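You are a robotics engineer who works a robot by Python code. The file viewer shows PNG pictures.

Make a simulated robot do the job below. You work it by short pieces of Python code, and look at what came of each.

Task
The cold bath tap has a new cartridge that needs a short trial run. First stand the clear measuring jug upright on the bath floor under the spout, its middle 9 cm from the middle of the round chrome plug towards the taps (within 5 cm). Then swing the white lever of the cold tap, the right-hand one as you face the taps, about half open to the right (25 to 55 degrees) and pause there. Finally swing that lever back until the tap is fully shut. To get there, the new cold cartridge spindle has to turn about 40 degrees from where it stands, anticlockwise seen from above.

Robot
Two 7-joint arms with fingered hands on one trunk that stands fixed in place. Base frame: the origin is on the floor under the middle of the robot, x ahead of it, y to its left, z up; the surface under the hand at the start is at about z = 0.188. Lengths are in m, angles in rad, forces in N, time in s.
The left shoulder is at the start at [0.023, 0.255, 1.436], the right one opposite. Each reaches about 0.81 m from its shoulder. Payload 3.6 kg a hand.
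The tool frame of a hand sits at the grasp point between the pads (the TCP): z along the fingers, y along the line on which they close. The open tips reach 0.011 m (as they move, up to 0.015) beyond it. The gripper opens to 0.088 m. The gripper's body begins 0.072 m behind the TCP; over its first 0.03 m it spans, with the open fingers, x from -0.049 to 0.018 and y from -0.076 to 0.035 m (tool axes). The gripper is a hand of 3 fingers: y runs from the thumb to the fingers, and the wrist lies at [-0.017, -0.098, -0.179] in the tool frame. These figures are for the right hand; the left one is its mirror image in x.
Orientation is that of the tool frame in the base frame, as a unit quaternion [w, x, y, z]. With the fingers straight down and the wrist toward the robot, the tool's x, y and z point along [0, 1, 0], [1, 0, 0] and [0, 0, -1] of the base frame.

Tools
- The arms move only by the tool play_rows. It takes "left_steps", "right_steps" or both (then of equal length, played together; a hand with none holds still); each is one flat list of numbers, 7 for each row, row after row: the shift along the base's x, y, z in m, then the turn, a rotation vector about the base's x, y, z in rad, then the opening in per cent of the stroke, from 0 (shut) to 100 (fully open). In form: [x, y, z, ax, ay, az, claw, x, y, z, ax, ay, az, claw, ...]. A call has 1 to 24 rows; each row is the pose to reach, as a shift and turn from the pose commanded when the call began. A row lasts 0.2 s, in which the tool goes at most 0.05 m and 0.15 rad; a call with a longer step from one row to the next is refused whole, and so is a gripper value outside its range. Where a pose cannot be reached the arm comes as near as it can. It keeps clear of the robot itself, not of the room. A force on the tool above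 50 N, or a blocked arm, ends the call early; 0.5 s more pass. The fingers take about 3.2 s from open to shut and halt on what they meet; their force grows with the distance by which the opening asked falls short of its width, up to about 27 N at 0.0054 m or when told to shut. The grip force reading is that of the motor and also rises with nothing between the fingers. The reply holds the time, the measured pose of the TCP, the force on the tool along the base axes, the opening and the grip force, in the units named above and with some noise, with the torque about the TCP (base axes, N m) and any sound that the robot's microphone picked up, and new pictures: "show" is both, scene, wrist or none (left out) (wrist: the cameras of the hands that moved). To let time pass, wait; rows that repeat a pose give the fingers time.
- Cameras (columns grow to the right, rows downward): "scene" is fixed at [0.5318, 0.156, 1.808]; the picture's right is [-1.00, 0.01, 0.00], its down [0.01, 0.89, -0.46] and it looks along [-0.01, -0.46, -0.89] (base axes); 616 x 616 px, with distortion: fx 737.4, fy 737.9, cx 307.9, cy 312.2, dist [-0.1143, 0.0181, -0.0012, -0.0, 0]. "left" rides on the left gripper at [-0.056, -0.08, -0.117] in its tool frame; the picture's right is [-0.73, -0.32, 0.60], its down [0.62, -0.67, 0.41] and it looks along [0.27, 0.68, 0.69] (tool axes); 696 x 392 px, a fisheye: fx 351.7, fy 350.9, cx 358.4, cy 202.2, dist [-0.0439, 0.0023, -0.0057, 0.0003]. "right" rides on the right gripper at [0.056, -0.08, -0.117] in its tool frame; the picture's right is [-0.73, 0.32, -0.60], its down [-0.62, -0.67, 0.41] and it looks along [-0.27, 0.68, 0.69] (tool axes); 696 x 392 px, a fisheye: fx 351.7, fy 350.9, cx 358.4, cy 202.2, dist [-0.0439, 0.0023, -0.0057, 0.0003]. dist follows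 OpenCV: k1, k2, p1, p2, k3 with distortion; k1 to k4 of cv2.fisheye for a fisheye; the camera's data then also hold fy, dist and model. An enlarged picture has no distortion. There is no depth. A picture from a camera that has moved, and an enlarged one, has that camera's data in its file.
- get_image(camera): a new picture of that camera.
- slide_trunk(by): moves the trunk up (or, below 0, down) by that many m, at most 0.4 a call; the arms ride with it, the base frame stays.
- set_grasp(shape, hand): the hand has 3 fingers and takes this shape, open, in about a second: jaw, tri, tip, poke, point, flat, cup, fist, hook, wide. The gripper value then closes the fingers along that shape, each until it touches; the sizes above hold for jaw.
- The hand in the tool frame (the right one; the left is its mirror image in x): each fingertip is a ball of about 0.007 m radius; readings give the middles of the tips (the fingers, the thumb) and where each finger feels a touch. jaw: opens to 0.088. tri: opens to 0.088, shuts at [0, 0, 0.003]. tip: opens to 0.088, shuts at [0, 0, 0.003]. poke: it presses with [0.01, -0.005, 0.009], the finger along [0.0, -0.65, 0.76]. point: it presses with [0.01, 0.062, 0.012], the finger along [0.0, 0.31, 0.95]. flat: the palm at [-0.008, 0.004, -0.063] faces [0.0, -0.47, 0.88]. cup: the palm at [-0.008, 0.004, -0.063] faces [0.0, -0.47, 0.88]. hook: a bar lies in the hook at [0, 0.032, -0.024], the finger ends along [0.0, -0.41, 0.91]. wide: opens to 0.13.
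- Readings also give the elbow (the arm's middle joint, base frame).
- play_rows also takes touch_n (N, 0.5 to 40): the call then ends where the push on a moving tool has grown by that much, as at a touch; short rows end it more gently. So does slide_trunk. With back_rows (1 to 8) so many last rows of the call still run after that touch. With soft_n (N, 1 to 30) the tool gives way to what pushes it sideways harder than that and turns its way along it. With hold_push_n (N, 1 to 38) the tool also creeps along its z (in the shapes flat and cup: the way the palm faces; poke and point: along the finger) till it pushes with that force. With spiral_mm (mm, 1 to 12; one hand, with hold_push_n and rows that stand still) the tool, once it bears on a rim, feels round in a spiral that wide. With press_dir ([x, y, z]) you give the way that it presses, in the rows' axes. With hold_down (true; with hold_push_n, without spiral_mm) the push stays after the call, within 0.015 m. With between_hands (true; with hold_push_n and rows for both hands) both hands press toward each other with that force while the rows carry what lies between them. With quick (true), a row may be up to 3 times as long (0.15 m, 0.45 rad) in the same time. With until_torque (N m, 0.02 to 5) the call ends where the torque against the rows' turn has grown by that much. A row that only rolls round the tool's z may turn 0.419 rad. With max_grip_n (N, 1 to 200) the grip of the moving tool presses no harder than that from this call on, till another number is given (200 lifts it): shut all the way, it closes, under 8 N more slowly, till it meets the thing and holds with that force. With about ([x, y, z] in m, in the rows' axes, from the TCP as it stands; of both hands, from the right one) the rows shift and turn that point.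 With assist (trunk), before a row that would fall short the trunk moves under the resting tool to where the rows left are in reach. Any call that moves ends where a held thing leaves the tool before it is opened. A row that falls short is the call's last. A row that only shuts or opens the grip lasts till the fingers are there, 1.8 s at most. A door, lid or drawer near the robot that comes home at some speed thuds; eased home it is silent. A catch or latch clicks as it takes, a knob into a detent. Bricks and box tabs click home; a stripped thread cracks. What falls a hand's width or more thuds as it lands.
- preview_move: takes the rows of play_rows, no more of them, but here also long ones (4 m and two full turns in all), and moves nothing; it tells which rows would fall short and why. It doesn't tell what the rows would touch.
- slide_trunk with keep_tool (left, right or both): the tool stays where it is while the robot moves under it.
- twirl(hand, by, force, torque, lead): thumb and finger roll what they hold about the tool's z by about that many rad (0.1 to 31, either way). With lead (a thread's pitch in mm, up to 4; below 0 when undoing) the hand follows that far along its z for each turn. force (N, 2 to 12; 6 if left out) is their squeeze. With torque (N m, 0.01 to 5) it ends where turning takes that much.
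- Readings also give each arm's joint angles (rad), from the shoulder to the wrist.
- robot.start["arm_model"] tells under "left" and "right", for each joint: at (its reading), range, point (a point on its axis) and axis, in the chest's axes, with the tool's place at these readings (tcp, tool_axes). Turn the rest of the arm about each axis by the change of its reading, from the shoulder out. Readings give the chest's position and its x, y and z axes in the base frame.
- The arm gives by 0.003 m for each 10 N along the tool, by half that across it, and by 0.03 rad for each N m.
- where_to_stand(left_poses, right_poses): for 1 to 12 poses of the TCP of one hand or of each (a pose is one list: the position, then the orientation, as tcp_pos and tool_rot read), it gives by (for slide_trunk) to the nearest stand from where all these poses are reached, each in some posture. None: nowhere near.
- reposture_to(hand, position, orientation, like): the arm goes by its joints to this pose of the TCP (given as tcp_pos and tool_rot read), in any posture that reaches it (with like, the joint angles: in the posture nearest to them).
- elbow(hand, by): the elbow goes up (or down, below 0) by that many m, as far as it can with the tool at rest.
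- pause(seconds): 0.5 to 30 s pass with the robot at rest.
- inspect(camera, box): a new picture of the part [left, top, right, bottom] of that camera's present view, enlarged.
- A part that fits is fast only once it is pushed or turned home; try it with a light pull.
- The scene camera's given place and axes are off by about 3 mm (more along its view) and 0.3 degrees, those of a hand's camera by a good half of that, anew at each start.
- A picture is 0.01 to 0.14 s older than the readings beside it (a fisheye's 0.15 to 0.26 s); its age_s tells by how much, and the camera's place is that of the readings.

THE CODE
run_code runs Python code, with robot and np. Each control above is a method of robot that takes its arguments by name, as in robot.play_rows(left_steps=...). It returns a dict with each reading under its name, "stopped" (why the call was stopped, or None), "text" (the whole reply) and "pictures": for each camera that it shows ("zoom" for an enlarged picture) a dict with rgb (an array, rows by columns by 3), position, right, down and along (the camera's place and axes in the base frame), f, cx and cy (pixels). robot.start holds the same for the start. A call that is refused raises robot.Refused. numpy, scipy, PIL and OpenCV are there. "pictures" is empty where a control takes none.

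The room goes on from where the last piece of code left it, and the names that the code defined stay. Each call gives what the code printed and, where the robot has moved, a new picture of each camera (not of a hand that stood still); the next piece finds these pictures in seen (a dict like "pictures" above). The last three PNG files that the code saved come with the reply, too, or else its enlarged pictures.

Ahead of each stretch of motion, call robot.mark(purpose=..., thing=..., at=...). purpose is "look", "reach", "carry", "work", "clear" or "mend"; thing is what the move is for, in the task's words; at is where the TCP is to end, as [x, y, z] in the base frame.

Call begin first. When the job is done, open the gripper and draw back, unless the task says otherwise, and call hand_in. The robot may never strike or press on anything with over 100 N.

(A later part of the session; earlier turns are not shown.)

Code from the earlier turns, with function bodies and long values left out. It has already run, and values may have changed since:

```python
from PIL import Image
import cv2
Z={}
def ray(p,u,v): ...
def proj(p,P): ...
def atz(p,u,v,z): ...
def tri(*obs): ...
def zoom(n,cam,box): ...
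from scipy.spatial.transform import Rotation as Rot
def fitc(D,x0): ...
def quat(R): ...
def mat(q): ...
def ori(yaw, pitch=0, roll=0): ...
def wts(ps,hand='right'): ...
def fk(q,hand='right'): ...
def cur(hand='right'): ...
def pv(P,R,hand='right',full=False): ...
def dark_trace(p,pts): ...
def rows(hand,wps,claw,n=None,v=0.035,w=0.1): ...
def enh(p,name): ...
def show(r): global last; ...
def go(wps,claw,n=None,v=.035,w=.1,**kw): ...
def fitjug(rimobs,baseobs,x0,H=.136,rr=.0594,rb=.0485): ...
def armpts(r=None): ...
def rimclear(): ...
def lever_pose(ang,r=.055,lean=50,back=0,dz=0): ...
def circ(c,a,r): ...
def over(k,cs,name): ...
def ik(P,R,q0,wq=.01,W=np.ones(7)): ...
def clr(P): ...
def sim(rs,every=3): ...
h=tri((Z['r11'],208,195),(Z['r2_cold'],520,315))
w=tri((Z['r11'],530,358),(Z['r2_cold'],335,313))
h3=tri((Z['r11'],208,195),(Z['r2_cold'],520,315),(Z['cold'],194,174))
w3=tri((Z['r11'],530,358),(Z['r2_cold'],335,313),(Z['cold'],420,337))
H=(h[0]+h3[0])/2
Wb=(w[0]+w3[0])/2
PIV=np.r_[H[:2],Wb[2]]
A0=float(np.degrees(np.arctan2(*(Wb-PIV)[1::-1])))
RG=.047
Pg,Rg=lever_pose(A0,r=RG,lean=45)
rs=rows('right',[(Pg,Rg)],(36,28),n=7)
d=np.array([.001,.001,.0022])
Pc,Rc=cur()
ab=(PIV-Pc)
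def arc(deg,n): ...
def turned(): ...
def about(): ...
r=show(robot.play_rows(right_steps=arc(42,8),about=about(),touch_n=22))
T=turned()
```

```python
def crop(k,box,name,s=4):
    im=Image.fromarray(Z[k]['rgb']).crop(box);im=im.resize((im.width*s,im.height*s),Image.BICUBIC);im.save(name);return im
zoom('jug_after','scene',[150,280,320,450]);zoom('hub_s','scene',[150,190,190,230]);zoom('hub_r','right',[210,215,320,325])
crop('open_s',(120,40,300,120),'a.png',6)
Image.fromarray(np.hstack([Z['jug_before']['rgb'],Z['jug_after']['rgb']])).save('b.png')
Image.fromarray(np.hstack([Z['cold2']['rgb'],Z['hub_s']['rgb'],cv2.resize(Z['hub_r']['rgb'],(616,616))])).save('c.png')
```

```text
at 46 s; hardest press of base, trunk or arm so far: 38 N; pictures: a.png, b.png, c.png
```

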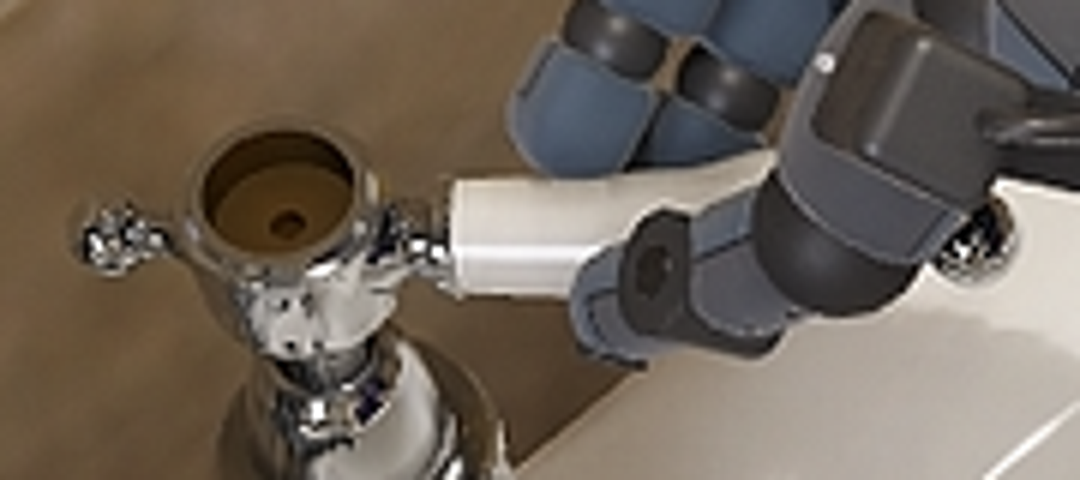

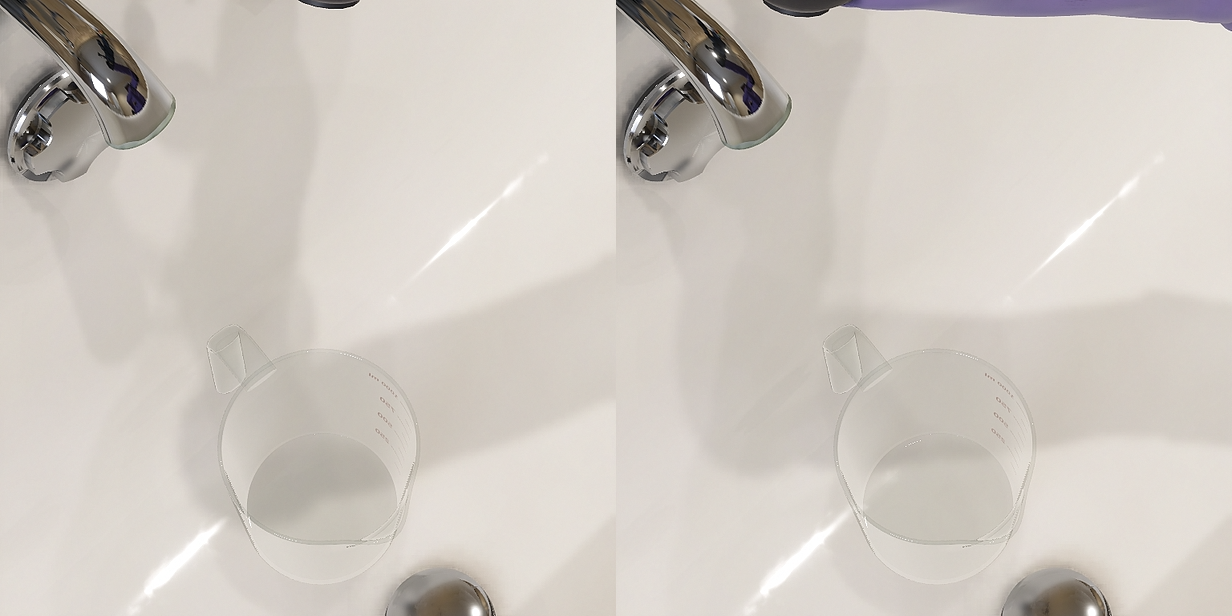

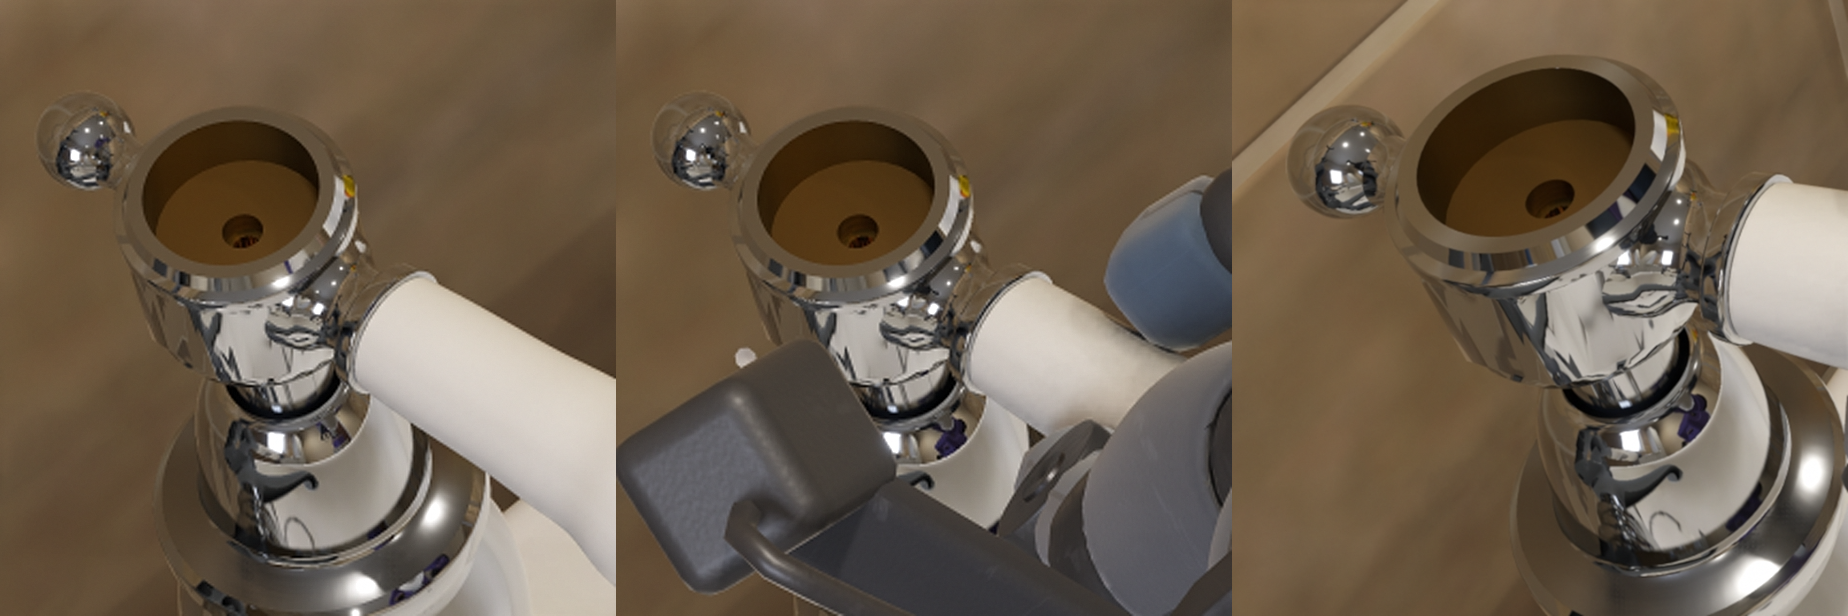

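```python
def ang(k,b,f):
    d=atz(Z[k],*f,.7365)-atz(Z[k],*b,.7365);return np.degrees(np.arctan2(d[1],d[0]))%360
print('start',ang('cold',(120,148),(510,388)),'open',ang('open_s',(138.7,79.2),(282,79.2)))
robot.mark(purpose='work',thing='white lever of the cold tap',at=lever_pose(A0-2,r=RG)[0].tolist())
show(robot.play_rows(right_steps=arc(-2.2,3),about=about(),touch_n=6));print(turned())
zoom('hub_s2','scene',[150,190,190,230])
g=lambda k:cv2.cvtColor(Z[k]['rgb'],cv2.COLOR_RGB2GRAY)[85:200,30:140].astype(np.float32)
print('back ball shift px (4.3 px per degree)',cv2.phaseCorrelate(g('cold2'),g('hub_s')),cv2.phaseCorrelate(g('cold2'),g('hub_s2')))
```

```text
start 144.0530496328386 open 179.18064426994712
t: 47.0
right_tcp_pos: [0.7399, -0.5959, 0.7387]
right_tool_rot: [0.129, 0.868, -0.315, 0.362]
right_ft_force: [-7.8, -1.2, 1.6]
right_moment: [-0.02, 0.03, 0.02]
right_width: 0.0088
right_finger_force: 12.0
right_shape: wide
right_fingertips: [[0.0104, 0.0118, 0.0045], [-0.01, 0.0122, 0.0043], [-0.0014, -0.014, 0.0018]]
right_touch: [-, [-0.009, 0.0086, 0.003], [-0.0029, -0.009, 0.0028]]
right_joint angles: [1.524, 0.717, -0.607, 1.161, -0.072, -1.827, 2.354]
right_elbow: [0.4146, -0.4454, 0.7756]
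right joints allow a turn about the tool's z of: [1.047, -2.269]
chest position: [0.1748, -0.0009, 0.8797]
hardest press of base, trunk or arm so far: 38 N
stops so far: 1

(-1.4810474355648466, -3.442110576453114)
back ball shift px (4.3 px per degree) ((-0.3930405221489437, -0.016117497677853976), 0.9240499456723531) ((-0.4681000305277365, 0.014557450259978566), 0.9241855049133301)
at 47 s; hardest press of base, trunk or arm so far: 38 N; pictures: scene, 407_zoom.png
```

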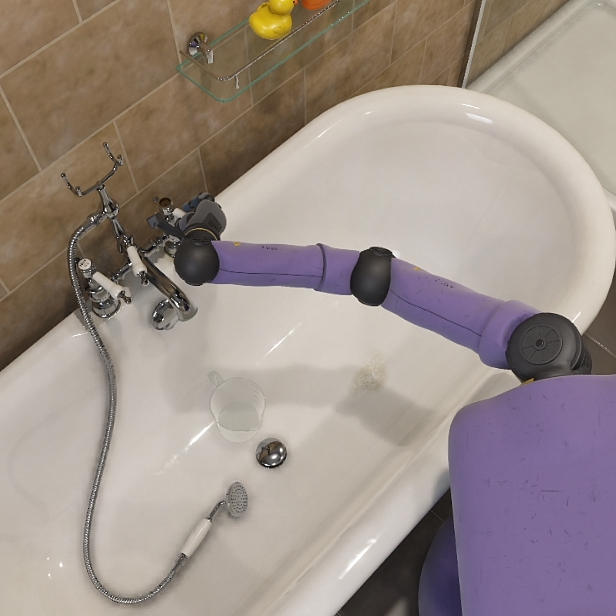

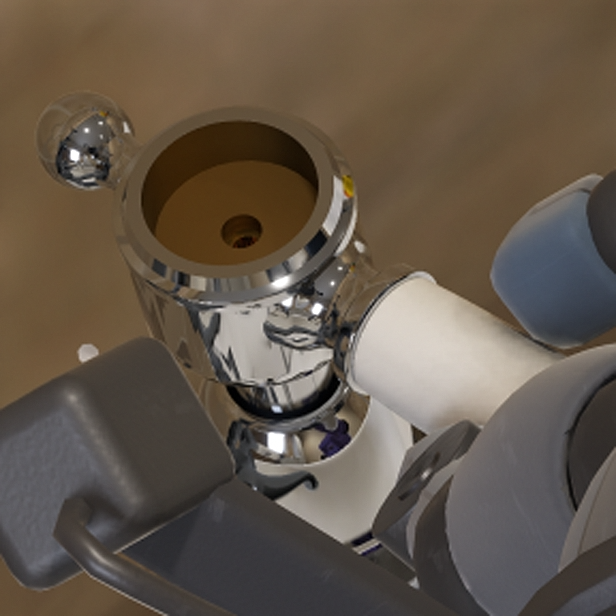

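```python
E=np.array([.59,-.55,.82])
robot.mark(purpose='clear',thing='white lever of the cold tap',at=E.tolist())
show(robot.play_rows(right_steps=[0,0,0,0,0,0,38]))
wp=[(lever_pose(A0,r=RG,lean=45,back=.06)[0]+[0,0,.003],lever_pose(A0+5,lean=45)[1]),(E,lever_pose(A0+45,lean=45)[1])]
rs=rows('right',wp,(38,68),n=10);sim(rs,2);t=robot.preview_move(right_steps=rs)['text'];print(t)
if 'every row' in t: show(robot.play_rows(right_steps=rs));rimclear()
zoom('end_taps','scene',[60,150,240,330]);zoom('end_jug','scene',[150,300,340,490])
```

```text
t: 49.1
right_tcp_pos: [0.7391, -0.5966, 0.7406]
right_tool_rot: [0.129, 0.868, -0.315, 0.361]
right_ft_force: [-0.1, -0.1, 0.3]
right_mean force: [-0.55, -0.33, 0.05]
right_moment: [-0.03, -0.01, -0.03]
right_width: 0.0504
right_finger_force: 0.1
right_shape: wide
right_fingertips: [[0.0104, 0.0324, 0.0038], [-0.0102, 0.0318, 0.0039], [0.0001, -0.0333, 0.0027]]
right_joint angles: [1.522, 0.719, -0.606, 1.166, -0.072, -1.831, 2.353]
right_elbow: [0.4157, -0.4504, 0.774]
right joints allow a turn about the tool's z of: [1.047, -2.269]
chest position: [0.1755, -0.0009, 0.8795]
hardest press of base, trunk or arm so far: 38 N
stops so far: 1

1 [ 1.46  0.83 -0.56  1.46  0.01 -1.94  2.27] 0.0001 elb [ 0.392 -0.473  0.772] clr 0.262 cam [ 0.72  -0.483  0.898]
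3 [ 1.33  0.99 -0.45  1.75  0.17 -1.95  2.2 ] 0.0002 elb [ 0.348 -0.507  0.774] clr 0.262 cam [ 0.668 -0.471  0.919]
5 [ 1.11  1.19 -0.26  1.98  0.41 -1.84  2.17] 0.0003 elb [ 0.29  -0.54   0.791] clr 0.267 cam [ 0.612 -0.468  0.933]
7 [ 0.68  1.23  0.23  2.11  0.56 -1.7   2.01] 0.0007 elb [ 0.242 -0.55   0.783] clr 0.26 cam [ 0.565 -0.471  0.941]
9 [ 0.53  1.12  0.51  2.16  0.62 -1.65  1.77] 0.0002 elb [ 0.226 -0.54   0.75 ] clr 0.236 cam [ 0.535 -0.477  0.942]
every row is in reach
right fingertips at the last pose, as now bent (base frame): [[0.608, -0.577, 0.822], [0.594, -0.58, 0.808], [0.59, -0.514, 0.816]]
t: 51.6
right_tcp_pos: [0.5934, -0.5465, 0.818]
right_tool_rot: [-0.031, 0.921, 0.069, 0.382]
right_ft_force: [0.0, 0.7, -0.3]
right_moment: [0.0, 0.03, 0.01]
right_width: 0.086
right_finger_force: 0.1
right_shape: wide
right_fingertips: [[0.0098, 0.052, 0.0041], [-0.0103, 0.0516, 0.0033], [0.0, -0.0522, 0.0014]]
right_joint angles: [0.429, 1.211, 0.52, 2.15, 0.668, -1.588, 1.878]
right_elbow: [0.2137, -0.5515, 0.7766]
right joints allow a turn about the tool's z of: [1.222, -4.363]
chest position: [0.1749, -0.0012, 0.8796]
hardest press of base, trunk or arm so far: 38 N
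stops so far: 1

arm axis to rim 0.251 (touch at 0.08)
at 52 s; hardest press of base, trunk or arm so far: 38 N; pictures: scene, right, 412_zoom.png, 413_zoom.png
```

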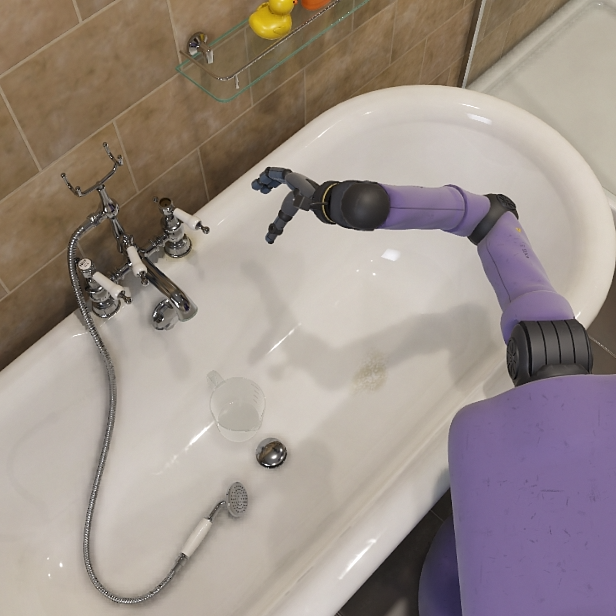

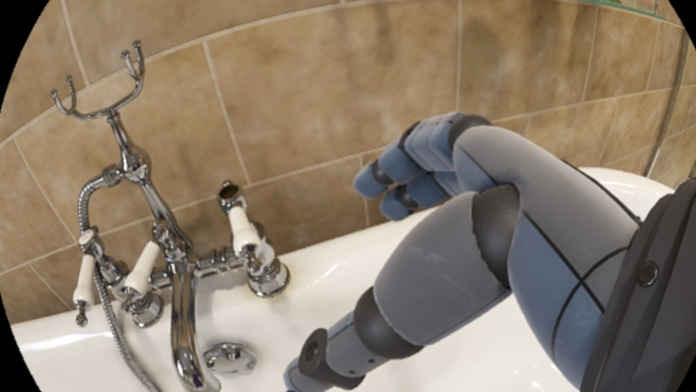

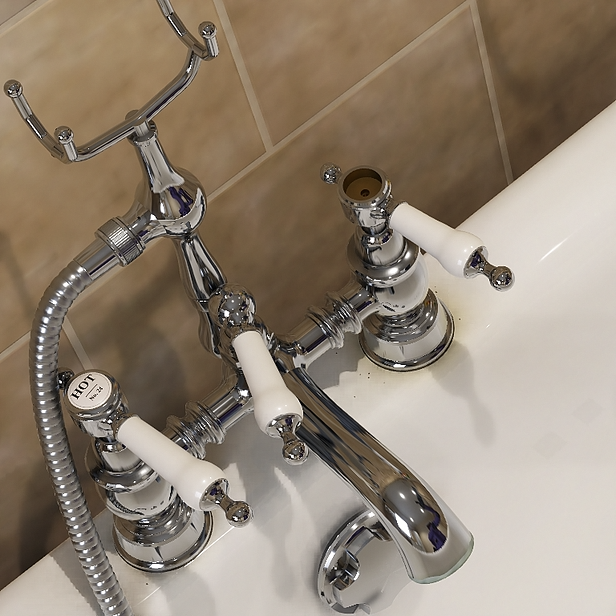

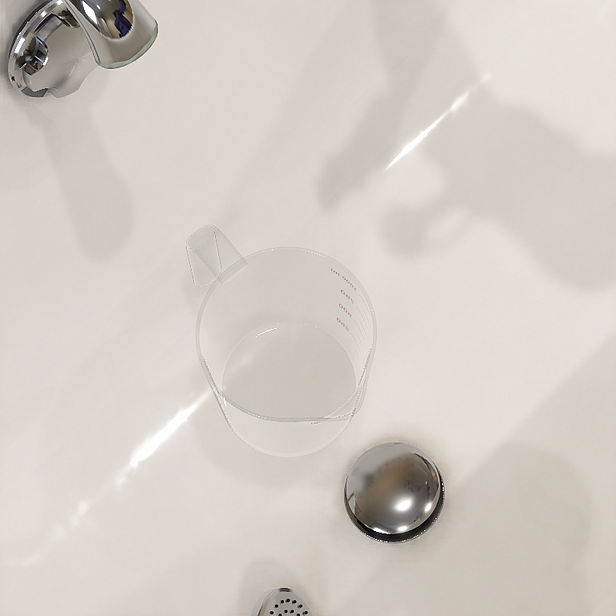

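Request:
hand_in()

```text
Handed in.
```

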